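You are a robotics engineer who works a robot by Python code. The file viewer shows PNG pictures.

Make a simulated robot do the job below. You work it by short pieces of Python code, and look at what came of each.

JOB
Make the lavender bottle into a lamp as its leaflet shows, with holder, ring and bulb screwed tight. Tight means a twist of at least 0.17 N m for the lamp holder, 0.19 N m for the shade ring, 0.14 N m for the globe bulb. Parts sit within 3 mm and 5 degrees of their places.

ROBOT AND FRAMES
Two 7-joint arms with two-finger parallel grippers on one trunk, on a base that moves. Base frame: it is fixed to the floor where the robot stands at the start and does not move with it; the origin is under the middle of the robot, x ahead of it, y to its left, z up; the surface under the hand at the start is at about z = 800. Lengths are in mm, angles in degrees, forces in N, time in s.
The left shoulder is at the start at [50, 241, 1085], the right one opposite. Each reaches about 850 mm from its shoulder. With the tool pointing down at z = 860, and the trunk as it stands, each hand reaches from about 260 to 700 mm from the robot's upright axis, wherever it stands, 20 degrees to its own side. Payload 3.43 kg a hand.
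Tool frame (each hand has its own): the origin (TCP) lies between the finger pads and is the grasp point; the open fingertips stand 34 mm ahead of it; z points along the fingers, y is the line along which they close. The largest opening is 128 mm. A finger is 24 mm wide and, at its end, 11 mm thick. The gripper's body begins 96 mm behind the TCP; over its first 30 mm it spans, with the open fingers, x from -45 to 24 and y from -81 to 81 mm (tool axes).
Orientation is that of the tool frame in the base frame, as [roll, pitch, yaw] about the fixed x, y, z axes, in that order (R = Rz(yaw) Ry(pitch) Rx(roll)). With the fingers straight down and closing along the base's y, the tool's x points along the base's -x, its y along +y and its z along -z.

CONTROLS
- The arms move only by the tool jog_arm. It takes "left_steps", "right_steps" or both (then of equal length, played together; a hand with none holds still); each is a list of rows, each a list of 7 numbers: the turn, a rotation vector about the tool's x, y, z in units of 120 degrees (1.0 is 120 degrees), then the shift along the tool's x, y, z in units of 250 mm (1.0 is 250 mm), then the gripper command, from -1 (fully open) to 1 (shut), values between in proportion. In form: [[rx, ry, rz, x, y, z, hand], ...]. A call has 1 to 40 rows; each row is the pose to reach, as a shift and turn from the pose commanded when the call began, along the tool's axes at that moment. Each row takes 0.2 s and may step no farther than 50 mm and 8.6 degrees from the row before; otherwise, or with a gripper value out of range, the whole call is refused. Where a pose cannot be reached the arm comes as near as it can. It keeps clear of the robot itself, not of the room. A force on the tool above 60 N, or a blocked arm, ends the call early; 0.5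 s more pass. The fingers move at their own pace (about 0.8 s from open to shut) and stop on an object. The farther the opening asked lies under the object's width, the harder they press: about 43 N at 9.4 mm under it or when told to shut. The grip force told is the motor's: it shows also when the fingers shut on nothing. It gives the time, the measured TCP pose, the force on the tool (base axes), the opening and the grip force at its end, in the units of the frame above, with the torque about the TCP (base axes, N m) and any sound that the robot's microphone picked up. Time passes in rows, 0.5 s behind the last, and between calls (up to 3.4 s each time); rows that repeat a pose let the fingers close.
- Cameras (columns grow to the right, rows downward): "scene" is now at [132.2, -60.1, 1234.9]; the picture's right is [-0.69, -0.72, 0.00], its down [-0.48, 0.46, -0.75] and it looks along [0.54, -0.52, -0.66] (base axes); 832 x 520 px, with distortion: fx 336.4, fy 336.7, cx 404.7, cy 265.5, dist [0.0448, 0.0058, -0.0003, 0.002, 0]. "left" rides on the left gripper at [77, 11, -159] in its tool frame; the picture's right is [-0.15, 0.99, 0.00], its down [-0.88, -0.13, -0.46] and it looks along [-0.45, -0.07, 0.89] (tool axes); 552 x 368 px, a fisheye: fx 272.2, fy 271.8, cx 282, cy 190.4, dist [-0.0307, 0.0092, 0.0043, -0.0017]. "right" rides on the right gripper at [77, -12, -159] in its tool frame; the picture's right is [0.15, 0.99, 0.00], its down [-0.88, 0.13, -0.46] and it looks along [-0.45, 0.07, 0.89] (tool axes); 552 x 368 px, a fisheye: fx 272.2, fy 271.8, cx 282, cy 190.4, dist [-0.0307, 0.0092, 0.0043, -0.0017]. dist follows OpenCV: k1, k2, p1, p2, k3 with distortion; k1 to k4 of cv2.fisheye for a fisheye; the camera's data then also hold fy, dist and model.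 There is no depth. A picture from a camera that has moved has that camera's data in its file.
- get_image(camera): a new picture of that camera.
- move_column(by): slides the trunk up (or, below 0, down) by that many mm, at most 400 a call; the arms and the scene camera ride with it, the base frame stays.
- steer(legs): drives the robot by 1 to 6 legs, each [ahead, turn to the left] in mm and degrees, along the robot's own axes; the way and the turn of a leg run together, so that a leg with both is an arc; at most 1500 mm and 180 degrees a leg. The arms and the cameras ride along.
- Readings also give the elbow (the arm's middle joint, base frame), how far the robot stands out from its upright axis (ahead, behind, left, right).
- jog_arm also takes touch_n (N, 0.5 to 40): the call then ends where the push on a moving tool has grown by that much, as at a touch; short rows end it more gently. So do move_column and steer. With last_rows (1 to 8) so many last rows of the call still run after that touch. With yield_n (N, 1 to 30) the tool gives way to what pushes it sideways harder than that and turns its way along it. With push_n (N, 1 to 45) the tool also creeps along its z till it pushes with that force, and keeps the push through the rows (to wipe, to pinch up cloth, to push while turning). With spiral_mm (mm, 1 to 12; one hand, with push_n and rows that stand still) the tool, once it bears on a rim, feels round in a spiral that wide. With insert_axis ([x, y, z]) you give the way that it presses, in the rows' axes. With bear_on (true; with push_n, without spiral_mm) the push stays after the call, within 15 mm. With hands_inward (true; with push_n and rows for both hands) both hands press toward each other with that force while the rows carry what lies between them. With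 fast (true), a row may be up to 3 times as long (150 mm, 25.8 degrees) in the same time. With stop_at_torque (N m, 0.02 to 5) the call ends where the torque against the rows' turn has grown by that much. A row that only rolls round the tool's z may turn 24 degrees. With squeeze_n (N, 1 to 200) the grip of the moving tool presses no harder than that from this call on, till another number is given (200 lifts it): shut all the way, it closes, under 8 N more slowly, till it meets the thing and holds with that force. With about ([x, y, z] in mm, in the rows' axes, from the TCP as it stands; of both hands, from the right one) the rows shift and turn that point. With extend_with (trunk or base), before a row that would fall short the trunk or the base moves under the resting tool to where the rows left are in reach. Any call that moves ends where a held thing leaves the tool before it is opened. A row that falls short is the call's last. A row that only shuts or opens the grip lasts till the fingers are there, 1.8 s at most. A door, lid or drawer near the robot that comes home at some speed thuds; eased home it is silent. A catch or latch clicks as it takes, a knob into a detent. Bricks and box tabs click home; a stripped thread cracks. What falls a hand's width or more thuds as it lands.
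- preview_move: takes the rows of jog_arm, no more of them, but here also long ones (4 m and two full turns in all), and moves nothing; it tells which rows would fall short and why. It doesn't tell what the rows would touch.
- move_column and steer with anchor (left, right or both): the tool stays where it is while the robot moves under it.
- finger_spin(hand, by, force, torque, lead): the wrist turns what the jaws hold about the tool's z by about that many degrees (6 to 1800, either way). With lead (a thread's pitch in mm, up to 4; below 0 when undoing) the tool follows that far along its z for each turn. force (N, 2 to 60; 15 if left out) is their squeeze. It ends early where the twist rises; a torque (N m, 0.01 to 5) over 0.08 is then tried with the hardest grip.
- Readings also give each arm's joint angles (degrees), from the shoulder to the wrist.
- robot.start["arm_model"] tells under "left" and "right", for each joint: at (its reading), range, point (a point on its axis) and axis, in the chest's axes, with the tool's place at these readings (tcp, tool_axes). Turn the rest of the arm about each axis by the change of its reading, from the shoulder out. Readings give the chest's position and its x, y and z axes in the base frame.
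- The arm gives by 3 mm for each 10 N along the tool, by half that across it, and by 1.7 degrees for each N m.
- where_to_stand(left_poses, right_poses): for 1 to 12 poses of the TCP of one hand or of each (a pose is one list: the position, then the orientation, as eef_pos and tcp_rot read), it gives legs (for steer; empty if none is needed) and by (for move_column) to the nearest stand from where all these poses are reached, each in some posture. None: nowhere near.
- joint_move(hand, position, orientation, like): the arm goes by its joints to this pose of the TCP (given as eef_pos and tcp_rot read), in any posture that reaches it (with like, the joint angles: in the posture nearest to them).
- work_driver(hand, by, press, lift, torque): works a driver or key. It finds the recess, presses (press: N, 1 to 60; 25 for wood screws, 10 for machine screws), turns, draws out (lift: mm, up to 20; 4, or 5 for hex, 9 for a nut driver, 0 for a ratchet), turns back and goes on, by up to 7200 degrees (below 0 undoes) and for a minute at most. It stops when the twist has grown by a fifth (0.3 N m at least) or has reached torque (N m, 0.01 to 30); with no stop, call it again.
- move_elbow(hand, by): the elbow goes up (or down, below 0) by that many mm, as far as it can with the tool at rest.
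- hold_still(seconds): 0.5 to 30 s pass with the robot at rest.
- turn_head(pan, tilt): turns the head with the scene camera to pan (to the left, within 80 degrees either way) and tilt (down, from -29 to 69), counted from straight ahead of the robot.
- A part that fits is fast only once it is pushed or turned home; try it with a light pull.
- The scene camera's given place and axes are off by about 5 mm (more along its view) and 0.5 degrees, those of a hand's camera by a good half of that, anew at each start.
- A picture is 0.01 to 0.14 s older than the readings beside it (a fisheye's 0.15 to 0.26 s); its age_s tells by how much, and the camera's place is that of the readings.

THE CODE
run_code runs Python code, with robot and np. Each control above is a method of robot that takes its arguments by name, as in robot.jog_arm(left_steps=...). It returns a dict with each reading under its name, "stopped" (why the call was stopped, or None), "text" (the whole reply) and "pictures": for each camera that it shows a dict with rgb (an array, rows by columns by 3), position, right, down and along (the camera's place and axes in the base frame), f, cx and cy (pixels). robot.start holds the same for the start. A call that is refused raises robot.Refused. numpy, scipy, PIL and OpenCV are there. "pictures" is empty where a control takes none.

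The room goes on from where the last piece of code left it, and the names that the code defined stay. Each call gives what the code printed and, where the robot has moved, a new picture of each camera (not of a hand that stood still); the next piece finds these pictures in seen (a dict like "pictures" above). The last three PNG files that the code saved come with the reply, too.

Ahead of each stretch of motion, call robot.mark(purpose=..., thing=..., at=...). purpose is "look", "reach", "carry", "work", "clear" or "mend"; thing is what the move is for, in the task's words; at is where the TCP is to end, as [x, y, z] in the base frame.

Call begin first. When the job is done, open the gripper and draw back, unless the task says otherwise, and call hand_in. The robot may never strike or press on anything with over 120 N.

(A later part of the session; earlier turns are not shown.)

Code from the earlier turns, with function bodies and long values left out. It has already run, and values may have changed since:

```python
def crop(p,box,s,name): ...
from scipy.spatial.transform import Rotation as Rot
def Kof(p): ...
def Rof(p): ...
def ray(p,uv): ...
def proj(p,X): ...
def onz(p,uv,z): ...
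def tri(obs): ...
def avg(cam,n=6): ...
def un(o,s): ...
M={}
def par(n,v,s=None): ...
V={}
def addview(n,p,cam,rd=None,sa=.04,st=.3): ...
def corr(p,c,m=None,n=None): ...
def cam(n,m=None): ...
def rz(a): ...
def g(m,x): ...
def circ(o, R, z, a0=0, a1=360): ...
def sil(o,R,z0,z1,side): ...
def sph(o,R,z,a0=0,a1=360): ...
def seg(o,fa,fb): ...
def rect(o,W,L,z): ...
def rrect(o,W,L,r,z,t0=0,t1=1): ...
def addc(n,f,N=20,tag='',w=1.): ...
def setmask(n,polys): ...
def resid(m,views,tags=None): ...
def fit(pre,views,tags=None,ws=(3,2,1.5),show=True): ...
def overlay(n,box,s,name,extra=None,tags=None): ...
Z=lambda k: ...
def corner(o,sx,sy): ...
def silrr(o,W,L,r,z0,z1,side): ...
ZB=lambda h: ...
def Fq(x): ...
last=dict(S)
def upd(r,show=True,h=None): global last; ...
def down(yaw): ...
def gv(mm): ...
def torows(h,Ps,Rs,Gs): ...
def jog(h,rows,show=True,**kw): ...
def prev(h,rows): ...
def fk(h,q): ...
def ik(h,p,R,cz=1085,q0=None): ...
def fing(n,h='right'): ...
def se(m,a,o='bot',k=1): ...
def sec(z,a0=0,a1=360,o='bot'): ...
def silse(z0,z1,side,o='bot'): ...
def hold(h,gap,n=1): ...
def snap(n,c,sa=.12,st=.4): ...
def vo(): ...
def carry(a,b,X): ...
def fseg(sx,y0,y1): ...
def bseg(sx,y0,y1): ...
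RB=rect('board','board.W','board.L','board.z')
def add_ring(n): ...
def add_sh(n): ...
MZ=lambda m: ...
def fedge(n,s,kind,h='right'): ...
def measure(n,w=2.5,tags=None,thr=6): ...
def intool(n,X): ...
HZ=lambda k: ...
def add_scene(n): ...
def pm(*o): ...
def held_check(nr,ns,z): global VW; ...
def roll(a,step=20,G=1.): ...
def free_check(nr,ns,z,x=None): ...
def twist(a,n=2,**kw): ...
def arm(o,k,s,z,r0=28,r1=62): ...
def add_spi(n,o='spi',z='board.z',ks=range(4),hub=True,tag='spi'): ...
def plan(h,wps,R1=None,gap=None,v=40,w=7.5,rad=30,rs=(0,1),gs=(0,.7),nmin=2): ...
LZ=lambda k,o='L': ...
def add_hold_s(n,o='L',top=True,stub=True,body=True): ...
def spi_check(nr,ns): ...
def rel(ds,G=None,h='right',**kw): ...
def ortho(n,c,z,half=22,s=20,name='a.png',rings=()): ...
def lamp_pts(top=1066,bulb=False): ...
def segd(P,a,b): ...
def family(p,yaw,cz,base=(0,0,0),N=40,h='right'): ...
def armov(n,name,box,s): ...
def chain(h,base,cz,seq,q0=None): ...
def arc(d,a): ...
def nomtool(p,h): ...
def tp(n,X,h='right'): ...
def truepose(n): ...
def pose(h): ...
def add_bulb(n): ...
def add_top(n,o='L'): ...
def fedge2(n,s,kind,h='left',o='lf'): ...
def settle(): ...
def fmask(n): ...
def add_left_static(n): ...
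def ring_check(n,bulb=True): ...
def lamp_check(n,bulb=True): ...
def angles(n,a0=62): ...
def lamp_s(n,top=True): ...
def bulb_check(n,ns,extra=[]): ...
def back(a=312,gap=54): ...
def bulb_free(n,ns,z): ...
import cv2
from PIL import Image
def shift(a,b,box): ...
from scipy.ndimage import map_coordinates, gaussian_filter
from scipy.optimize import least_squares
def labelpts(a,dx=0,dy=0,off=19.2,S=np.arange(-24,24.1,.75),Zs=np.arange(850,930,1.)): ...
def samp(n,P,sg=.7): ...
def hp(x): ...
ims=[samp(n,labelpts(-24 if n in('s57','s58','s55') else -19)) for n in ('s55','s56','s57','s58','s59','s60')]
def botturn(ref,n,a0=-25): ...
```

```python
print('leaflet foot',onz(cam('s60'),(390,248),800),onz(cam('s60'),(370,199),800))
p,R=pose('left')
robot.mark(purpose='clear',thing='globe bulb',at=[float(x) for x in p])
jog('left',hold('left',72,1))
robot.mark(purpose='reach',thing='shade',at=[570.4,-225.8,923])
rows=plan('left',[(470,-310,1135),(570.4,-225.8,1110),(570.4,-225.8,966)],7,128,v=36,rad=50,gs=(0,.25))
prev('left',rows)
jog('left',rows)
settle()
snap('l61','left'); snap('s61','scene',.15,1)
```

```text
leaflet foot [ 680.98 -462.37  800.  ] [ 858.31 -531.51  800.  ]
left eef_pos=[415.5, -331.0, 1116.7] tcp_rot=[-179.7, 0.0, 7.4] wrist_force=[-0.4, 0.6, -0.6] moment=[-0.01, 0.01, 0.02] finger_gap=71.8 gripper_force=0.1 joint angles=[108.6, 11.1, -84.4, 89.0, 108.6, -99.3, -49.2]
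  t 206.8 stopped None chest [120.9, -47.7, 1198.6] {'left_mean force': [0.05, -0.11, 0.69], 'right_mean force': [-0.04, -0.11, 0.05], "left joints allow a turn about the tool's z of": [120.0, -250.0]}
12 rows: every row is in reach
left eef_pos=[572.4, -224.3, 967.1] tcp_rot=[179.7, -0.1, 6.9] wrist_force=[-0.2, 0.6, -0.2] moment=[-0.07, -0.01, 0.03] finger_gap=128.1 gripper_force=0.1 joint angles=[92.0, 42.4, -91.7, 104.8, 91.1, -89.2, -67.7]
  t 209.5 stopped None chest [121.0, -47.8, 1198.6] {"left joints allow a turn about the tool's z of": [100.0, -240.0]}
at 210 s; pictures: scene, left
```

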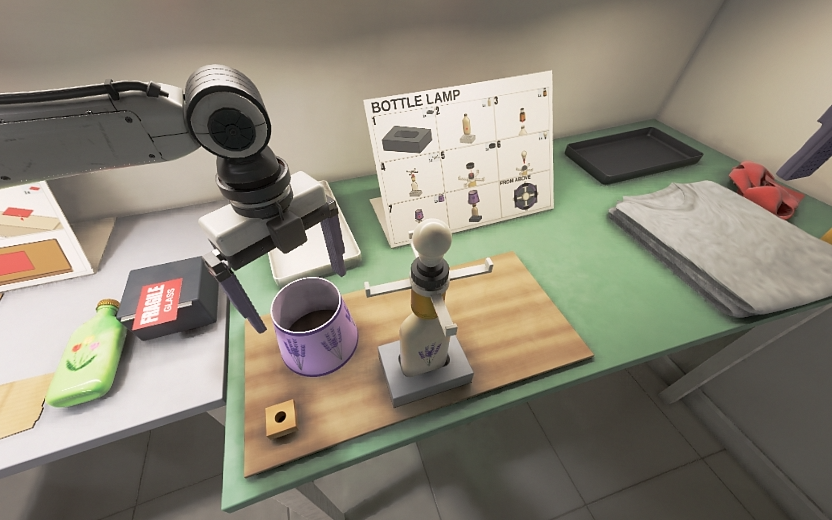

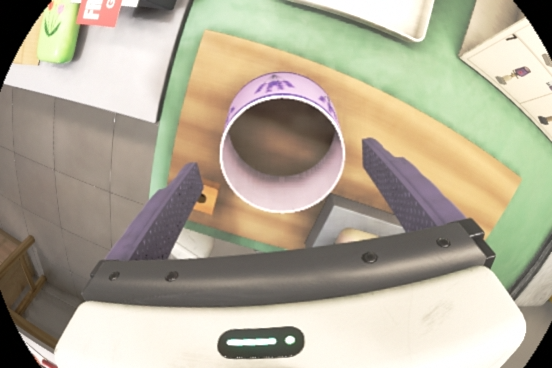

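```python
angles('s61',65); print(botturn('s58','s61'))
n='l61'
V[n]['curves']=[]
addc(n,circ('sh','sh.Rb','board.z',-50,50),24,'sh')
addc(n,circ('sh',lambda m:m['sh.Rt']-2,Z('sh.h'),-55,55),24,'sh')
addc(n,circ('sh','sh.Rt',Z('sh.h'),95,265),40,'sh')
addc(n,[RB[0],RB[1],RB[2],RB[3]],25,'board')
fit([n],[n],ws=(4,3,2,1.5))
print(truepose(n)[0],truepose(n)[1].as_euler('xyz',degrees=True),pose('left')[0])
print('shade top in tool',intool(n,[M['sh.x'],M['sh.y'],M['board.z']+M['sh.h']]))
overlay(n,(170,40,400,250),5,'a.png')
```

```text
s61 carrier [ 416.11 -329.37   65.2 ] foot [ 417.11 -331.14  -20.94]
(array([ 7.73, -0.16,  0.91]), 0.0308)
cost 19.1 n 141 | 
[ 573.35 -222.34  967.58] [179.9   -0.29   6.84] [ 572.17 -223.05  968.46]
shade top in tool [-1.93  1.2  53.45]
at 210 s; pictures: a.png
```

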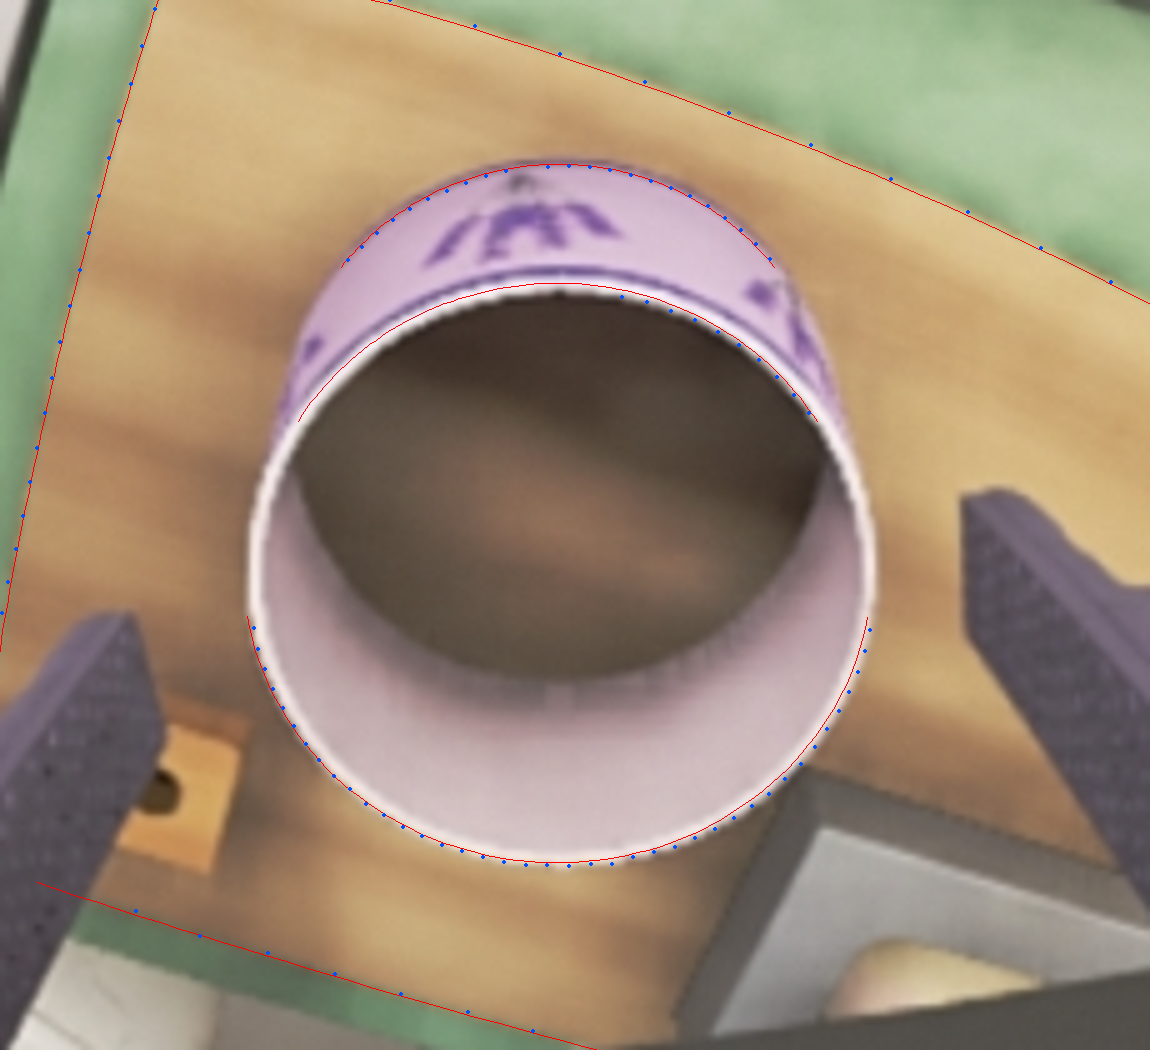

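```python
p,R=pose('left')
t=p+np.array([-2.4,-1.6,-44.5])
robot.mark(purpose='reach',thing='shade',at=[float(x) for x in t])
jog('left',plan('left',[t],None,128,v=22))
f0=np.array(last['left_wrist_force'])
jog('left',hold('left',0,1),squeeze_n=7)
settle(); print(last['left_mean force'],last['left_finger_gap'],last['left_gripper_force'])
snap('l62','left'); snap('s62','scene',.15,1)
```

```text
left eef_pos=[569.5, -226.2, 923.5] tcp_rot=[179.7, -0.2, 6.9] wrist_force=[-0.4, -1.5, -0.1] moment=[-0.04, -0.02, -0.04] finger_gap=128.1 gripper_force=0.0 joint angles=[88.5, 41.5, -95.3, 104.2, 87.2, -84.1, -67.2]
  t 211.4 stopped None chest [121.0, -47.8, 1198.1] {"left joints allow a turn about the tool's z of": [100.0, -240.0]}
left eef_pos=[569.5, -226.0, 923.3] tcp_rot=[179.7, -0.2, 6.9] wrist_force=[-0.5, -0.3, 0.1] moment=[0.03, -0.01, 0.0] finger_gap=107.2 gripper_force=6.1 joint angles=[88.5, 41.5, -95.3, 104.3, 87.1, -84.1, -67.2]
  t 213.8 stopped None chest [121.0, -47.8, 1198.1] {'left_mean force': [0.02, 0.08, 0.2], 'right_mean force': [-0.15, 0.03, -0.16], "left joints allow a turn about the tool's z of": [100.0, -240.0]}
[-0.02, -0.24, -0.15] 106.8 4.3
at 214 s; pictures: scene, left
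```

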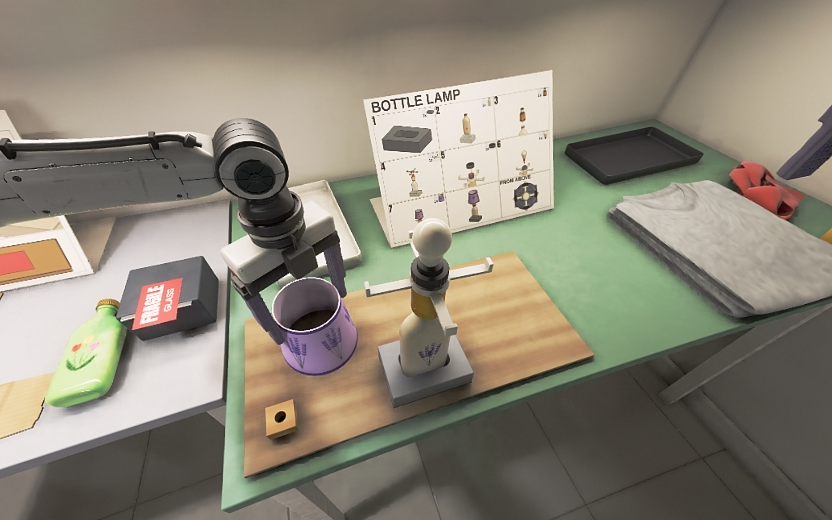

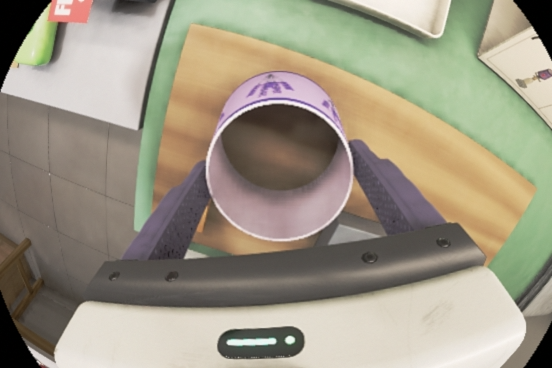

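```python
def shR(m,o): return Rot.from_rotvec([m[o+'.rx'],m[o+'.ry'],0],degrees=True)
def tc(o,R,h,a0,a1):
    def f(m,cp,t):
        c=np.array([m[o+'.x'],m[o+'.y'],m[o+'.z']]); b=np.arctan2(cp[1]-c[1],cp[0]-c[0]); a=b+np.radians(a0+(a1-a0)*t)
        return c+shR(m,o).apply(np.c_[g(m,R)*np.cos(a),g(m,R)*np.sin(a),np.full(len(t),g(m,h))])
    return f
def ts(o,side,t0=.05,t1=.6):
    def f(m,cp,t):
        c=np.array([m[o+'.x'],m[o+'.y'],m[o+'.z']]); Rr=shR(m,o); q=Rr.inv().apply(cp-c)
        k=(m['S.Rt']-m['S.Rb'])/m['S.h']; rq=m['S.Rb']+k*q[2]
        a=np.arctan2(q[1],q[0])+side*np.arccos(np.clip(rq/np.hypot(q[0],q[1]),-1,1))
        h=m['S.h']*(t0+(t1-t0)*t); r=m['S.Rb']+k*h
        return c+Rr.apply(np.c_[r*np.cos(a),r*np.sin(a),h])
    return f
for k,v,s in (('Rb',66.7,2),('Rt',52.9,2),('h',109.2,2),('w',2.5,1)): par('S.'+k,v,s)
def newsh(o,x,y,z,st=5,sz=20):
    par(o+'.x',x,20);par(o+'.y',y,20);par(o+'.z',z,sz);par(o+'.rx',0,st);par(o+'.ry',0,st)
Rti=lambda m:m['S.Rt']-m['S.w']; Rbi=lambda m:m['S.Rb']-m['S.w']
def sh_hand(n,o,bottom=True):
    addc(n,tc(o,Rti,'S.h',-50,50),24,'S'); addc(n,tc(o,'S.Rt','S.h',115,245),36,'S')
    addc(n,[ts(o,1,.1,.8),ts(o,-1,.1,.8)],8,'S')
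    if bottom: addc(n,tc(o,Rbi,0,110,250),24,'S')
def sh_scene(n,o):
    addc(n,tc(o,'S.Rb',0,-60,60),24,'S'); addc(n,tc(o,Rti,'S.h',-45,45),20,'S'); addc(n,tc(o,'S.Rt','S.h',140,220),16,'S'); addc(n,[ts(o,1),ts(o,-1)],8,'S')
newsh('h61',571.85,-223.8,M['board.z'],.01,.01); newsh('h62',571.85,-225,M['board.z'],2,1)
for n,o in (('l61','h61'),('l62','h62')):
    V[n]['curves']=[]; addc(n,[RB[0],RB[1],RB[2],RB[3]],25,'board'); sh_hand(n,o)
for n,o in (('s61','h61'),('s62','h62')):
    V[n]['curves']=[]; add_scene(n); sh_scene(n,o)
fit(['h61','h62','S','l61','l62','s61','s62'],['l61','l62','s61','s62'],ws=(5,3,2,1.5))
for n,o in (('l61','h61'),('l62','h62')):
    c=np.array([M[o+'.'+k] for k in 'xyz']); print(n,intool(n,c),intool(n,c+shR(M,o).apply([0,0,M['S.h']])),truepose(n)[0])
overlay('l62',(170,40,400,260),5,'a.png'); overlay('s62',(240,250,390,390),7,'b.png')
```

```text
cost 52.0 n 704 | S.Rb=65.60±0.23, S.Rt=50.99±0.23, S.h=113.54±0.50, S.w=0.88±0.28, h61.x=570.96±0.24, h61.y=-224.65±0.26, h61.z=804.94±0.01, h61.rx=0.00±0.01, h61.ry=0.00±0.01, h62.x=571.21±0.40, h62.y=-225.43±0.38, h62.z=805.00±0.45, h62.rx=0.78±0.24, h62.ry=-0.25±0.20
l61 [ -2.73   1.66 162.79] [-2.2   1.84 49.25] [ 572.69 -222.51  967.74]
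l62 [  0.53   0.07 118.09] [0.77 1.57 4.56] [ 569.72 -225.51  923.09]
at 214 s; pictures: a.png, b.png
```

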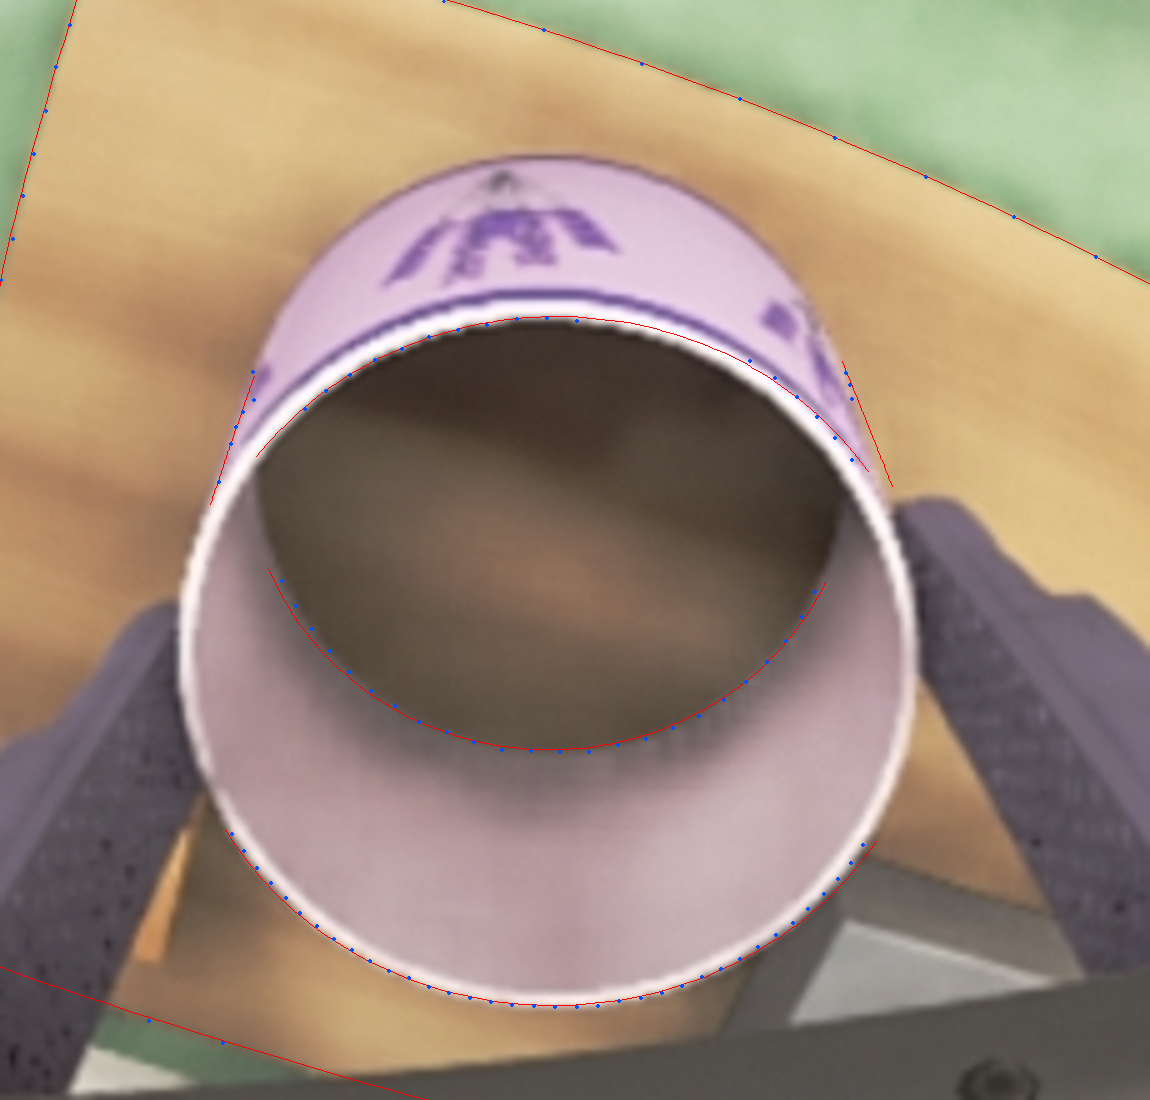

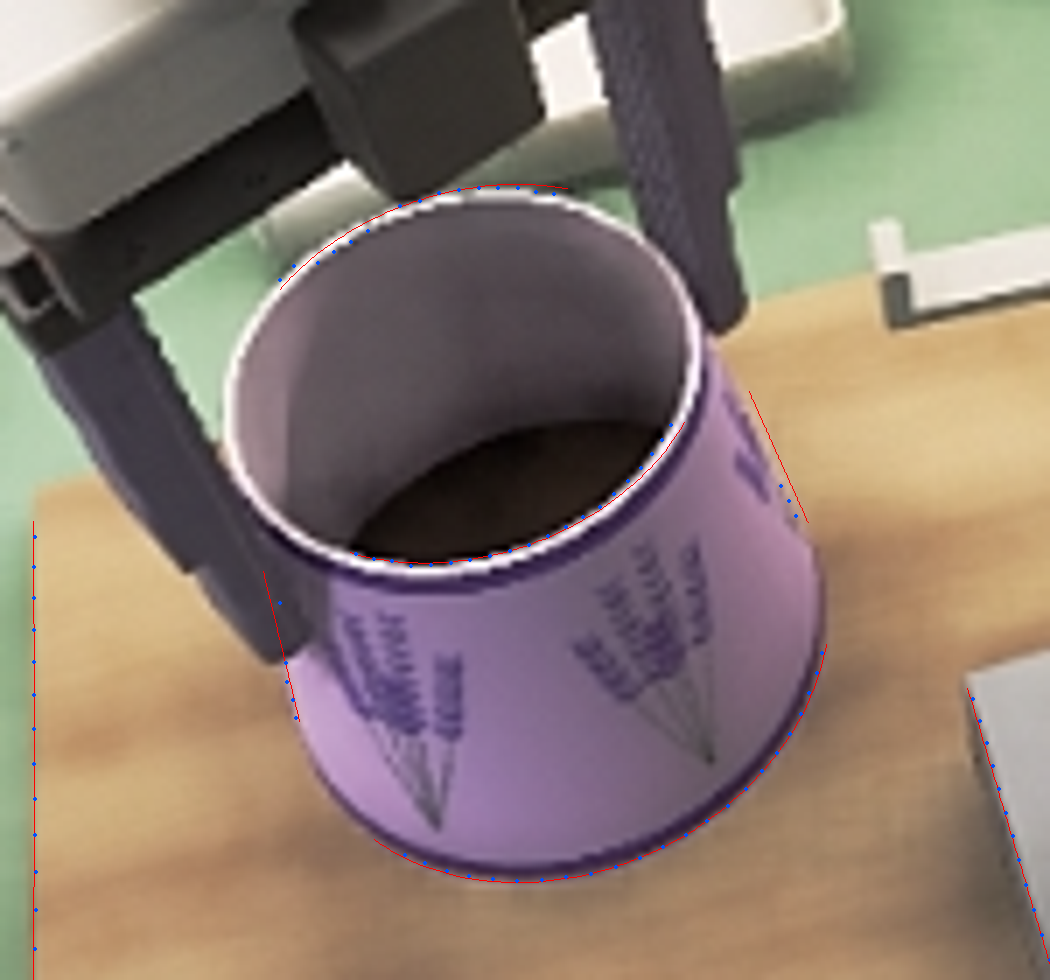

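```python
robot.mark(purpose='carry',thing='shade',at=[415.3,-330.5,1156.5])
p,R=pose('left')
jog('left',plan('left',[p+[0,0,40]],None,None,v=16),squeeze_n=10)
settle(); print(last['left_mean force'],last['left_finger_gap'],last['left_gripper_force'])
snap('l63','left'); snap('s63','scene',.15,1)
def ridge(n,curve,N=90,w=4,minv=150):
    p=cam(n);t=(np.arange(N)+.5)/N
    u=proj(p,curve(M,p['position'],t));u2=proj(p,curve(M,p['position'],t+1e-3));d=u2-u;d/=np.linalg.norm(d,axis=1)[:,None];nr=np.c_[-d[:,1],d[:,0]]
    G=V[n]['p']['rgb'][...,1].astype(float);s=np.arange(-w,w+.01,.1);out=[];T=[];NR=[]
    for i in range(N):
        q=u[i]+s[:,None]*nr[i];pr=map_coordinates(G,[q[:,1],q[:,0]],order=3,mode='nearest')
        from scipy.ndimage import gaussian_filter1d as g1
        r=-g1(pr,9,order=2,mode='nearest');k=np.argmax(r*(pr>minv))
        if 3<k<len(s)-4 and pr[k]>minv: out.append(q[k]);T.append(t[i]);NR.append(nr[i])
    return np.array(T),np.array(out),np.array(NR)
def rimtool(n,Rm=None):
    # top rim centre line in the tool frame, from the hand picture alone
    T,q,NR=RID[n];p=cam(n);P,Rr=truepose(n)
    def F(x):
        a=np.linspace(0,2*np.pi,1440);C=np.c_[x[0]+Rm*np.cos(a),x[1]+Rm*np.sin(a),x[2]+Rm*(np.cos(a)*np.radians(x[3])+np.sin(a)*np.radians(x[4]))]
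        u=proj(p,P+Rr.apply(C));k=np.argmin(((u[None]-q[:,None])**2).sum(2),1);return ((u[k]-q)*NR).sum(1)
    s=least_squares(F,[0,0,6,0,0],diff_step=None,loss='soft_l1',f_scale=.3);return np.round(s.x,2),round(float(np.std(s.fun)),2)
RID={}
newsh('h63',571.2,-225.4,M['board.z']+40,2,5)
for n,o in (('l62','h62'),('l63','h63')):
    RID[n]=ridge(n,tc(o,50.5,'S.h',0,360),w=6); print(n,len(RID[n][0]),rimtool(n,50.3))
```

```text
left eef_pos=[568.7, -226.8, 963.3] tcp_rot=[179.6, -0.2, 6.9] wrist_force=[0.4, 0.2, -1.0] moment=[0.0, -0.03, 0.0] finger_gap=105.3 gripper_force=6.5 joint angles=[92.0, 41.8, -92.3, 104.9, 90.9, -88.5, -67.1]
  t 215.7 stopped None chest [121.0, -47.8, 1198.1] {"left joints allow a turn about the tool's z of": [100.0, -240.0]}
[-0.02, 0.35, -0.21] 104.7 6.9
l62 89 (array([ 0.15, -0.22, 10.04,  4.96, -1.26]), 0.2)
l63 88 (array([ 0.16, -0.44, 12.63,  8.03, -1.75]), 0.76)
at 216 s; pictures: scene, left
```

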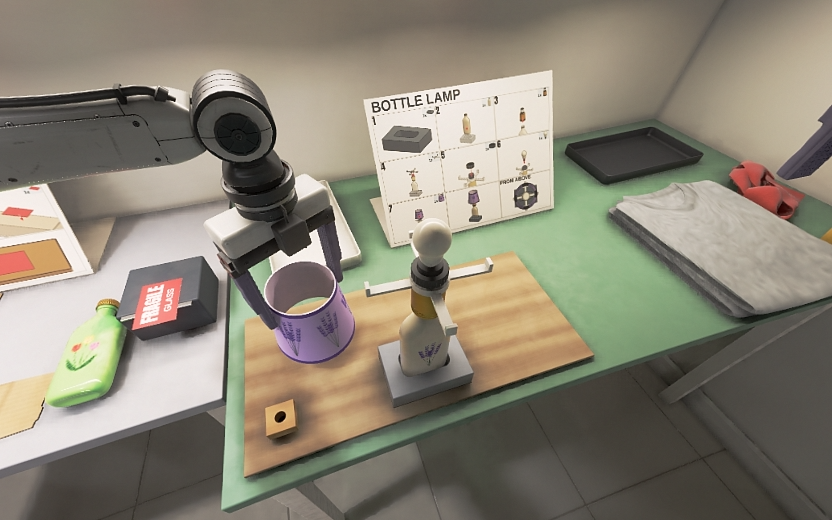

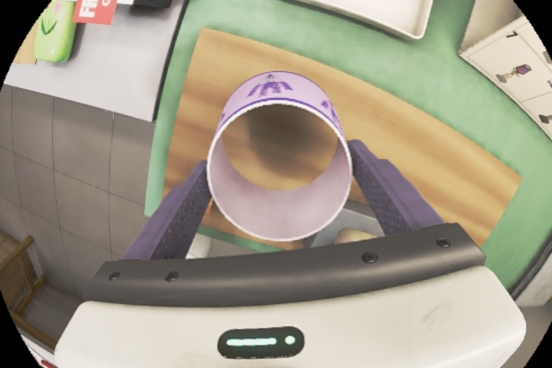

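```python
snap('l64','left'); print(last['left_finger_gap'],last['left_gripper_force'],last['clock'])
jog('left',hold('left',0,1),squeeze_n=4)
settle(); print(last['left_mean force'],last['left_finger_gap'],last['left_gripper_force'])
snap('l65','left'); snap('s65','scene',.15,1)
def rimell(n,z=None):
    T,q,NR=RID[n];p=cam(n);P,Rr=truepose(n)
    def F(x):
        a=np.linspace(0,2*np.pi,1440);C=np.c_[x[0]+x[2]*np.cos(a),x[1]+x[3]*np.sin(a),np.full(len(a),z)]
        u=proj(p,P+Rr.apply(C));k=np.argmin(((u[None]-q[:,None])**2).sum(2),1);return ((u[k]-q)*NR).sum(1)
    s=least_squares(F,[0,0,50,50],loss='soft_l1',f_scale=.3);return np.round(s.x,2),round(float(np.median(abs(s.fun))),2)
RID['l61']=ridge('l61',tc('h61',50.5,'S.h',0,360),w=4); print('l61',rimell('l61',52))
for n in ('l62','l63','l64','l65'):
    if n not in RID: RID[n]=ridge(n,tc('h63',50.5,'S.h',0,360),w=6)
    print(n,V[n]['rd']['left_finger_gap'],V[n]['rd']['left_gripper_force'],rimell(n,7.4))
```

```text
104.7 6.9 216.2
left eef_pos=[568.8, -226.8, 963.1] tcp_rot=[179.7, -0.2, 6.9] wrist_force=[-0.5, -0.1, -0.4] moment=[-0.03, 0.02, -0.01] finger_gap=104.6 gripper_force=6.0 joint angles=[92.0, 41.8, -92.3, 104.9, 90.9, -88.5, -67.1]
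  t 216.5 stopped None chest [121.0, -47.8, 1198.1] {'left_mean force': [0.04, -0.23, -0.34], 'right_mean force': [0.1, 0.41, 0.14], "left joints allow a turn about the tool's z of": [100.0, -240.0]}
[0.02, 0.14, 0.1] 104.6 6.1
l61 (array([-2.36,  1.91, 51.27, 51.39]), 0.1)
l62 106.8 4.3 (array([-0.02,  0.29, 51.44, 49.45]), 0.12)
l63 104.7 6.9 (array([ 0.29,  0.36, 51.82, 48.7 ]), 0.09)
l64 104.7 6.9 (array([ 0.27,  0.37, 51.8 , 48.69]), 0.09)
l65 104.6 6.1 (array([ 0.27,  0.36, 51.82, 48.7 ]), 0.11)
at 217 s; pictures: scene
```

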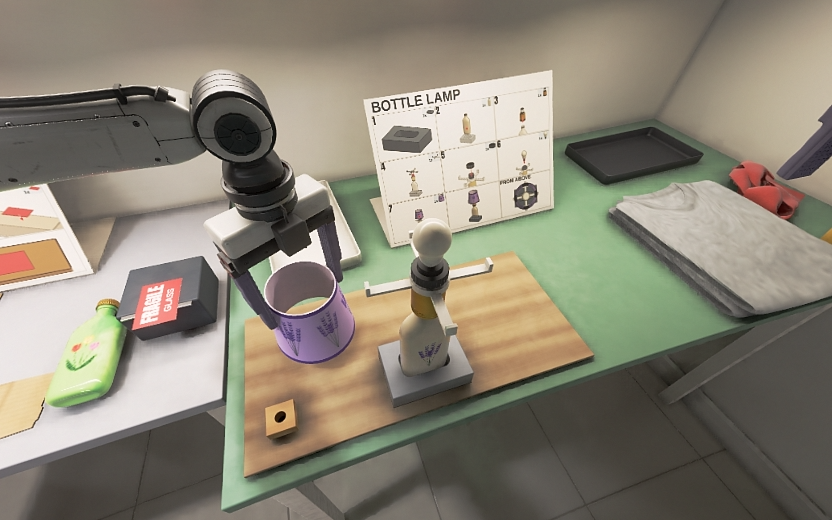

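```python
rows=plan('left',[(569,-226.5,1175),(522,-258,1262),(415.3,-330.3,1264),(415.3,-330.3,1182)],7,None,v=30,rad=30)
prev('left',rows)
jog('left',rows)
settle(); print(last['left_mean force'],last['left_finger_gap'],last['left_gripper_force'])
snap('l66','left'); snap('s66','scene',.15,1)
```

```text
20 rows: every row is in reach
left eef_pos=[417.3, -332.3, 1179.7] tcp_rot=[-179.9, 0.0, 6.8] wrist_force=[-0.1, -0.7, 0.1] moment=[0.01, -0.03, -0.02] finger_gap=104.6 gripper_force=5.7 joint angles=[127.4, 8.8, -98.7, 81.0, 126.9, -93.9, -59.6]
  t 221.5 stopped None chest [121.0, -47.9, 1197.8] {"left joints allow a turn about the tool's z of": [120.0, -250.0]}
[-0.08, 0.15, -0.57] 104.6 6.6
at 222 s; pictures: scene, left
```

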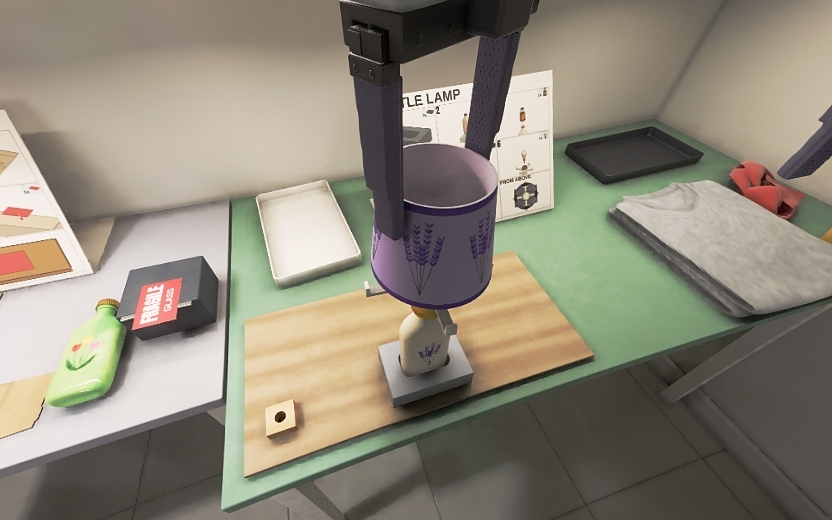

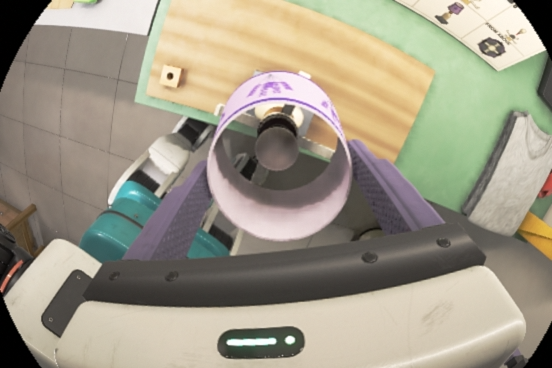

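```python
def tc(o,R,h,a0,a1):
    def f(m,cp,t):
        c=np.array([m[o+'.x'],m[o+'.y'],m[o+'.z']]); b=np.arctan2(cp[1]-c[1],cp[0]-c[0]); a=b+np.radians(a0+(a1-a0)*t)
        hh=g(m,h); fr=hh/m['S.h']; e=m.get(o+'.e',0)*(fr+(1-fr)*m['S.eb'])
        r=g(m,R)*(1+e*(0.2*np.cos(a-np.radians(7))**2-np.sin(a-np.radians(7))**2)/100)
        return c+shR(m,o).apply(np.c_[r*np.cos(a),r*np.sin(a),np.full(len(t),hh)])
    return f
for k,v,s in (('Rb',66,2),('Rt',52.3,.5),('h',110.7,1),('w',2.2,.3),('eb',.5,1)): par('S.'+k,v,s)
newsh('h61',571,-224.6,M['board.z'],.01,.01)
newsh('h65',570,-226,M['board.z']+40,.5,3); par('h65.e',5.1,.3)
newsh('h66',417.5,-331.5,1062,.7,3); par('h66.e',5.1,.3)
def sh_hand(n,o):
    addc(n,tc(o,Rti,'S.h',-60,60),24,'S'); addc(n,tc(o,'S.Rt','S.h',95,265),36,'S'); addc(n,tc(o,Rbi,0,100,260),30,'S')
def sh_scene(n,o):
    addc(n,tc(o,'S.Rb',0,-80,80),36,'S'); addc(n,tc(o,'S.Rt','S.h',130,230),16,'S')
for n,o in (('l61','h61'),('l65','h65'),('l66','h66')):
    V[n]['curves']=[]; addc(n,[RB[0],RB[1],RB[2],RB[3]],25,'board'); sh_hand(n,o)
for n,o in (('s61','h61'),('s65','h65'),('s66','h66')):
    V[n]['curves']=[]; add_scene(n); sh_scene(n,o)
par('C.x',416.1);par('C.y',-329.4);par('C.a',65.2)
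for n in ('s61','s65'): addc(n,[arm('C',k,s,lambda m:m['sp.z']+m['spi.t'],35,64) for k in (0,1,2) for s in (1,-1)],8,'sp')
vs=['l61','l65','l66','s61','s65','s66']
fit(['h61','h65','h66','S','C']+vs,vs,ws=(4,3,2,1.5))
for n,o in (('l65','h65'),('l66','h66')):
    c=np.array([M[o+'.'+k] for k in 'xyz']); print(n,intool(n,c),intool(n,c+shR(M,o).apply([0,0,M['S.h']])),truepose(n)[0])
print(pose('left')[0])
def lug(o,k,r0=69.5,r1=74.5,z=1049.5):
    w=M['spi.w']/2; P=np.array([[r0,-w,z],[r1,-w,z],[r1,w,z],[r0,w,z],[r0,-w,z]]); return P@rz(M[o+'.a']+90*k).T+[M[o+'.x'],M[o+'.y'],0]
E=[lug('C',k) for k in range(4)]+[arm('C',k,s,1038.4,24,69) for k in range(4) for s in (1,-1)]+[circ('C',20.8,1057,0,360),circ('C',23.2,1044.6,0,360)]
overlay('l66',(185,50,375,255),6,'a.png',E); overlay('s66',(340,130,520,350),5,'b.png',E);overlay('s65',(350,230,510,350),7,'c.png',E)
```

```text
cost 58.8 n 1090 | S.Rb=65.31±0.27, S.Rt=52.65±0.18, S.h=109.39±0.47, S.w=1.68±0.20, h61.x=569.83±0.28, h61.y=-224.80±0.26, h61.z=804.94±0.01, h61.rx=0.00±0.01, h61.ry=0.00±0.01, S.eb=0.75±0.10, h65.x=569.85±0.38, h65.y=-225.67±0.28, h65.z=847.48±0.46, h65.rx=-0.05±0.16, h65.ry=0.05±0.19, h65.e=5.20±0.26, h66.x=417.26±0.40, h66.y=-332.39±0.36, h66.z=1063.78±0.47, h66.rx=0.41±0.19, h66.ry=1.11±0.20, h66.e=5.11±0.27, C.x=416.19±0.32, C.y=-329.33±0.38, C.a=65.20±0.21
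l65 [  0.27   0.16 116.28] [1.36 0.48 6.9 ] [ 568.48 -225.24  963.75]
l66 [  0.81   0.04 116.  ] [2.83 0.74 6.64] [ 416.49 -332.81 1179.78]
[ 415.94 -332.84 1180.33]
at 222 s; pictures: a.png, b.png, c.png
```

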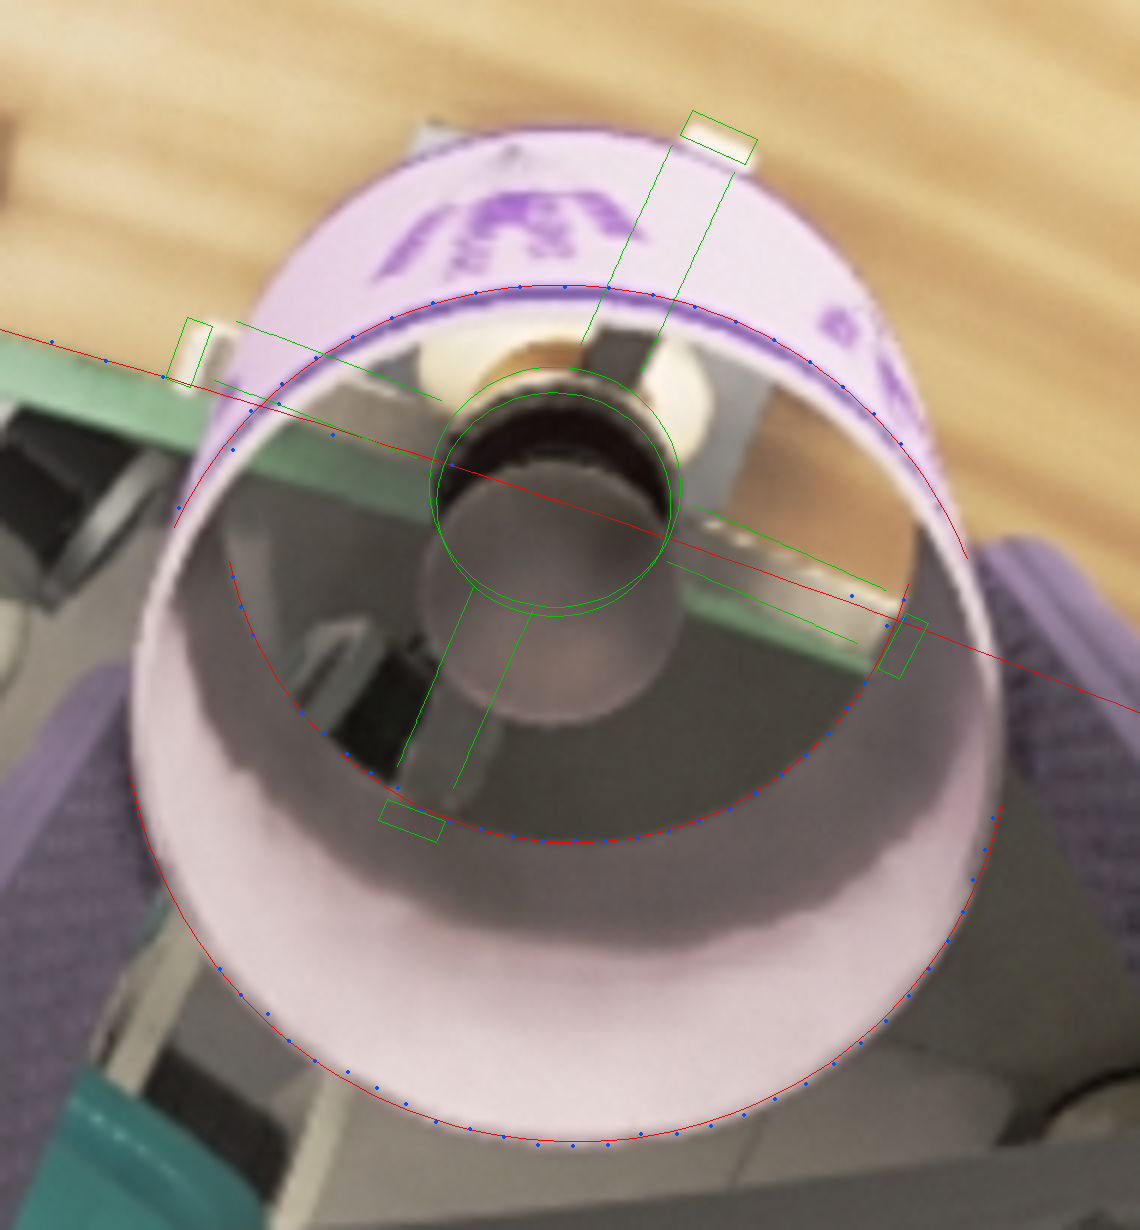

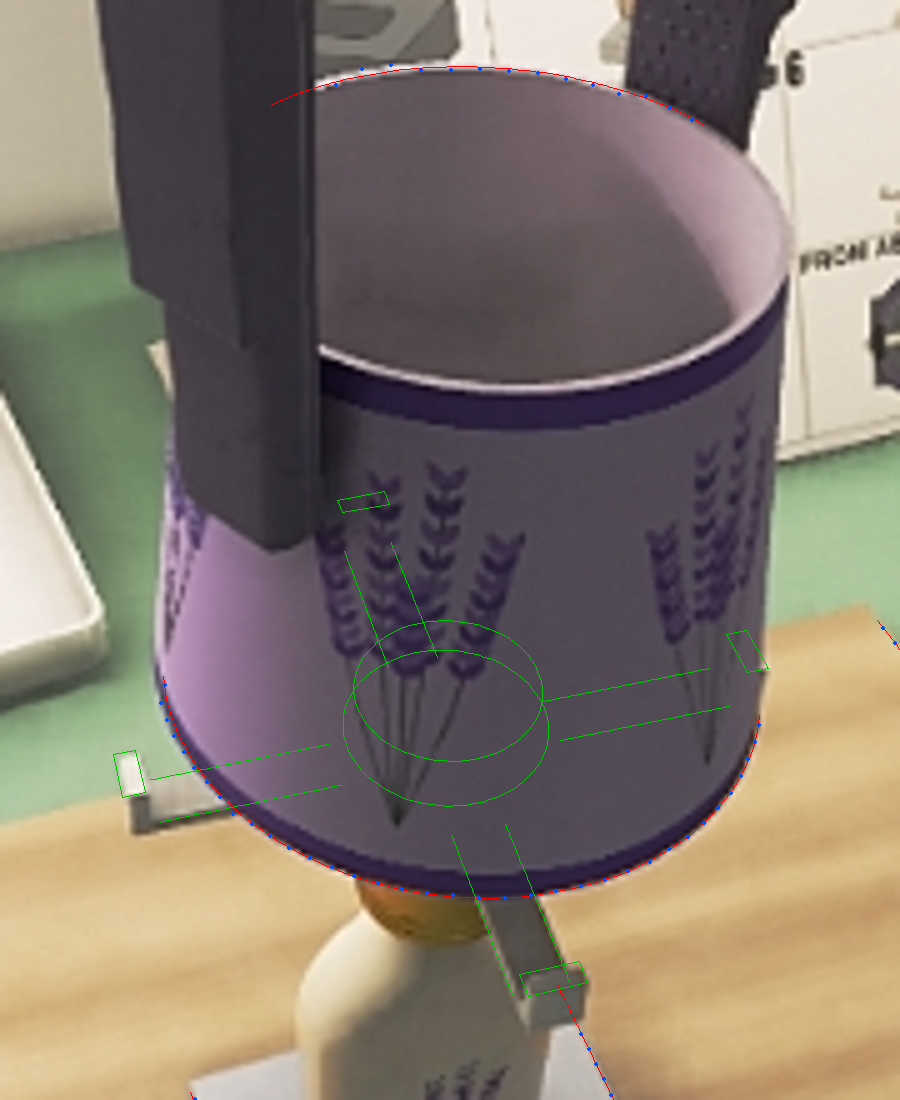

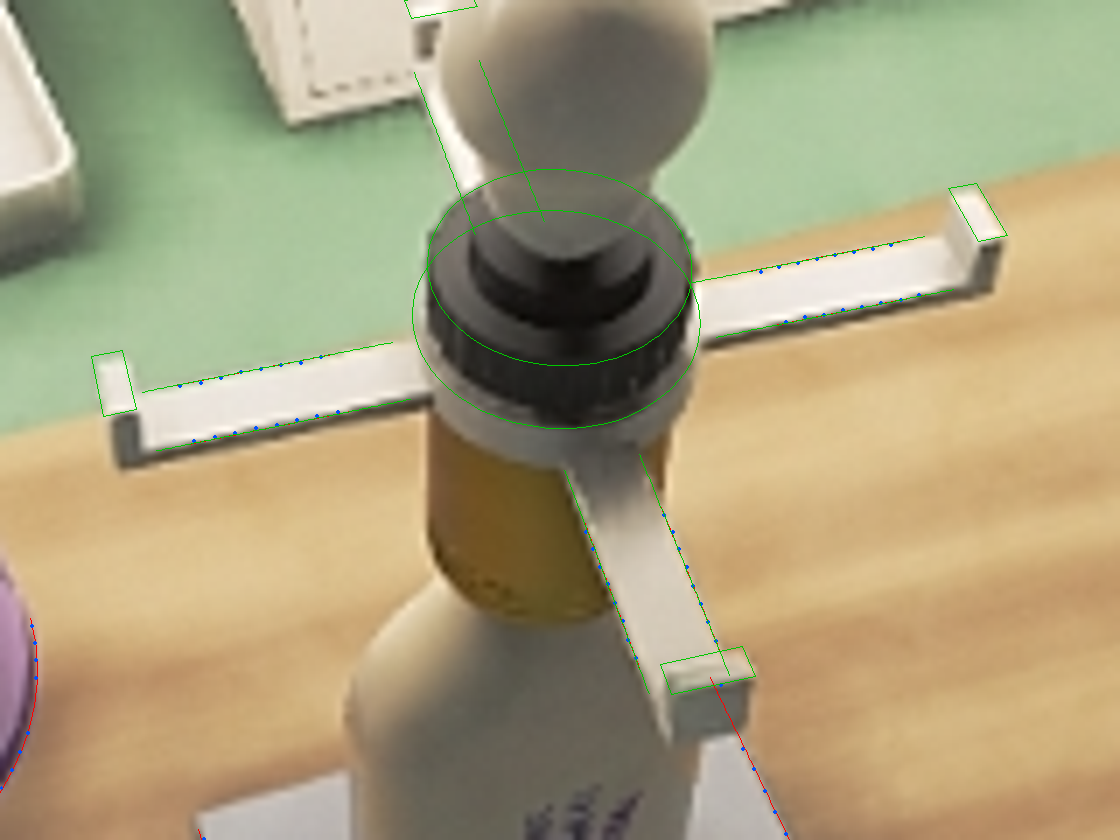

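```python
par('C.r0',69.5,1.5);par('C.r1',73.5,1.5);par('C.lz',1048.5,1.5);par('B.x',416.2);par('B.y',-329.3);par('B.z',1102,3)
def lugseg(o,k,which):
    w=M['spi.w']/2
    if which in('r0','r1'): return seg(o,lambda m:rz(90*k)@[m['C.'+which],-w+2,m['C.lz']],lambda m:rz(90*k)@[m['C.'+which],w-2,m['C.lz']])
def ball(o,a0=0,a1=360):
    def f(m,cp,t):
        c=np.array([m[o+'.'+k] for k in 'xyz']);d=c-cp;L=np.linalg.norm(d);d=d/L;R=m['bulb.R']
        up=np.array([0,0,1.])-d[2]*d;up/=np.linalg.norm(up);s=np.cross(d,up);a=np.radians(a0+(a1-a0)*t)
        return c-d*R*R/L+R*np.sqrt(1-R*R/L/L)*(np.cos(a)[:,None]*up+np.sin(a)[:,None]*s)
    return f
newsh('h66',417.3,-332.4,1063,.5,3); par('h66.e',5.1,.3)
def sh_hand(n,o):
    addc(n,tc(o,Rti,'S.h',-75,75),30,'S'); addc(n,tc(o,'S.Rt','S.h',95,265),36,'S'); addc(n,tc(o,Rbi,0,100,260),30,'S')
for n,o in (('l61','h61'),('l65','h65'),('l66','h66')):
    V[n]['curves']=[]; addc(n,[RB[0],RB[1],RB[2],RB[3]],25,'board'); sh_hand(n,o)
n='l66'
addc(n,ball('B',-100,100),24,'B'); addc(n,[lugseg('C',3,'r1'),lugseg('C',0,'r1'),lugseg('C',0,'r0')],4,'lug'); addc(n,circ('C',20.8,1044.7,-60,60),12,'ring')
addc(n,[arm('C',3,s,1038.4,25,31) for s in (1,-1)],3,'sp')
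for n in ('s61','s65'):
    addc(n,ball('B',80,125),6,'B');addc(n,ball('B',-125,-100),4,'B'); addc(n,[lugseg('C',0,'r1'),lugseg('C',2,'r1'),lugseg('C',1,'r1')],4,'lug')
addc('s66',[lugseg('C',0,'r1'),lugseg('C',1,'r1')],4,'lug'); addc('s66',[arm('C',1,s,1038.4,50,62) for s in (1,-1)],5,'sp')
fit(['h61','h65','h66','S','C','B']+vs,vs,ws=(2.5,2,1.5,1.5))
for n,o in (('l65','h65'),('l66','h66')):
    c=np.array([M[o+'.'+k] for k in 'xyz']); print(n,intool(n,c),intool(n,c+shR(M,o).apply([0,0,M['S.h']])),truepose(n)[0])
print('carrier in tool',intool('l66',[M['C.x'],M['C.y'],1038.4]))
E=[lug('C',k,M['C.r0'],M['C.r1'],M['C.lz']) for k in range(4)]+[tc('h66','S.Rb',0,-90,90)]
overlay('l66',(185,50,375,255),6,'a.png',E); overlay('s66',(340,130,520,350),5,'b.png',E)
```

```text
cost 65.0 n 1210 | S.Rb=65.38±0.27, S.Rt=52.52±0.19, S.h=109.45±0.47, S.w=1.69±0.19, h61.x=569.91±0.28, h61.y=-224.79±0.25, h61.z=804.94±0.01, h61.rx=0.00±0.01, h61.ry=0.00±0.01, S.eb=0.77±0.10, h65.x=569.96±0.38, h65.y=-225.68±0.28, h65.z=847.73±0.45, h65.rx=-0.06±0.16, h65.ry=0.06±0.19, h65.e=5.19±0.26, h66.x=417.36±0.38, h66.y=-332.38±0.34, h66.z=1063.60±0.46, h66.rx=0.26±0.18, h66.ry=0.51±0.19, h66.e=5.11±0.27, C.x=415.96±0.25, C.y=-329.67±0.26, C.a=65.11±0.17, C.r0=69.17±0.50, C.r1=74.00±0.20, C.lz=1049.00±0.46, B.x=415.77±0.37, B.y=-329.79±0.30, B.z=1103.92±0.71
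l65 [  0.43   0.18 116.  ] [1.54 0.49 6.56] [ 568.43 -225.25  963.72]
l66 [  0.55   0.09 116.36] [1.47 0.36 6.92] [ 416.83 -332.7  1179.96]
carrier in tool [ -0.52  -2.69 141.57]
at 222 s; pictures: a.png, b.png
```

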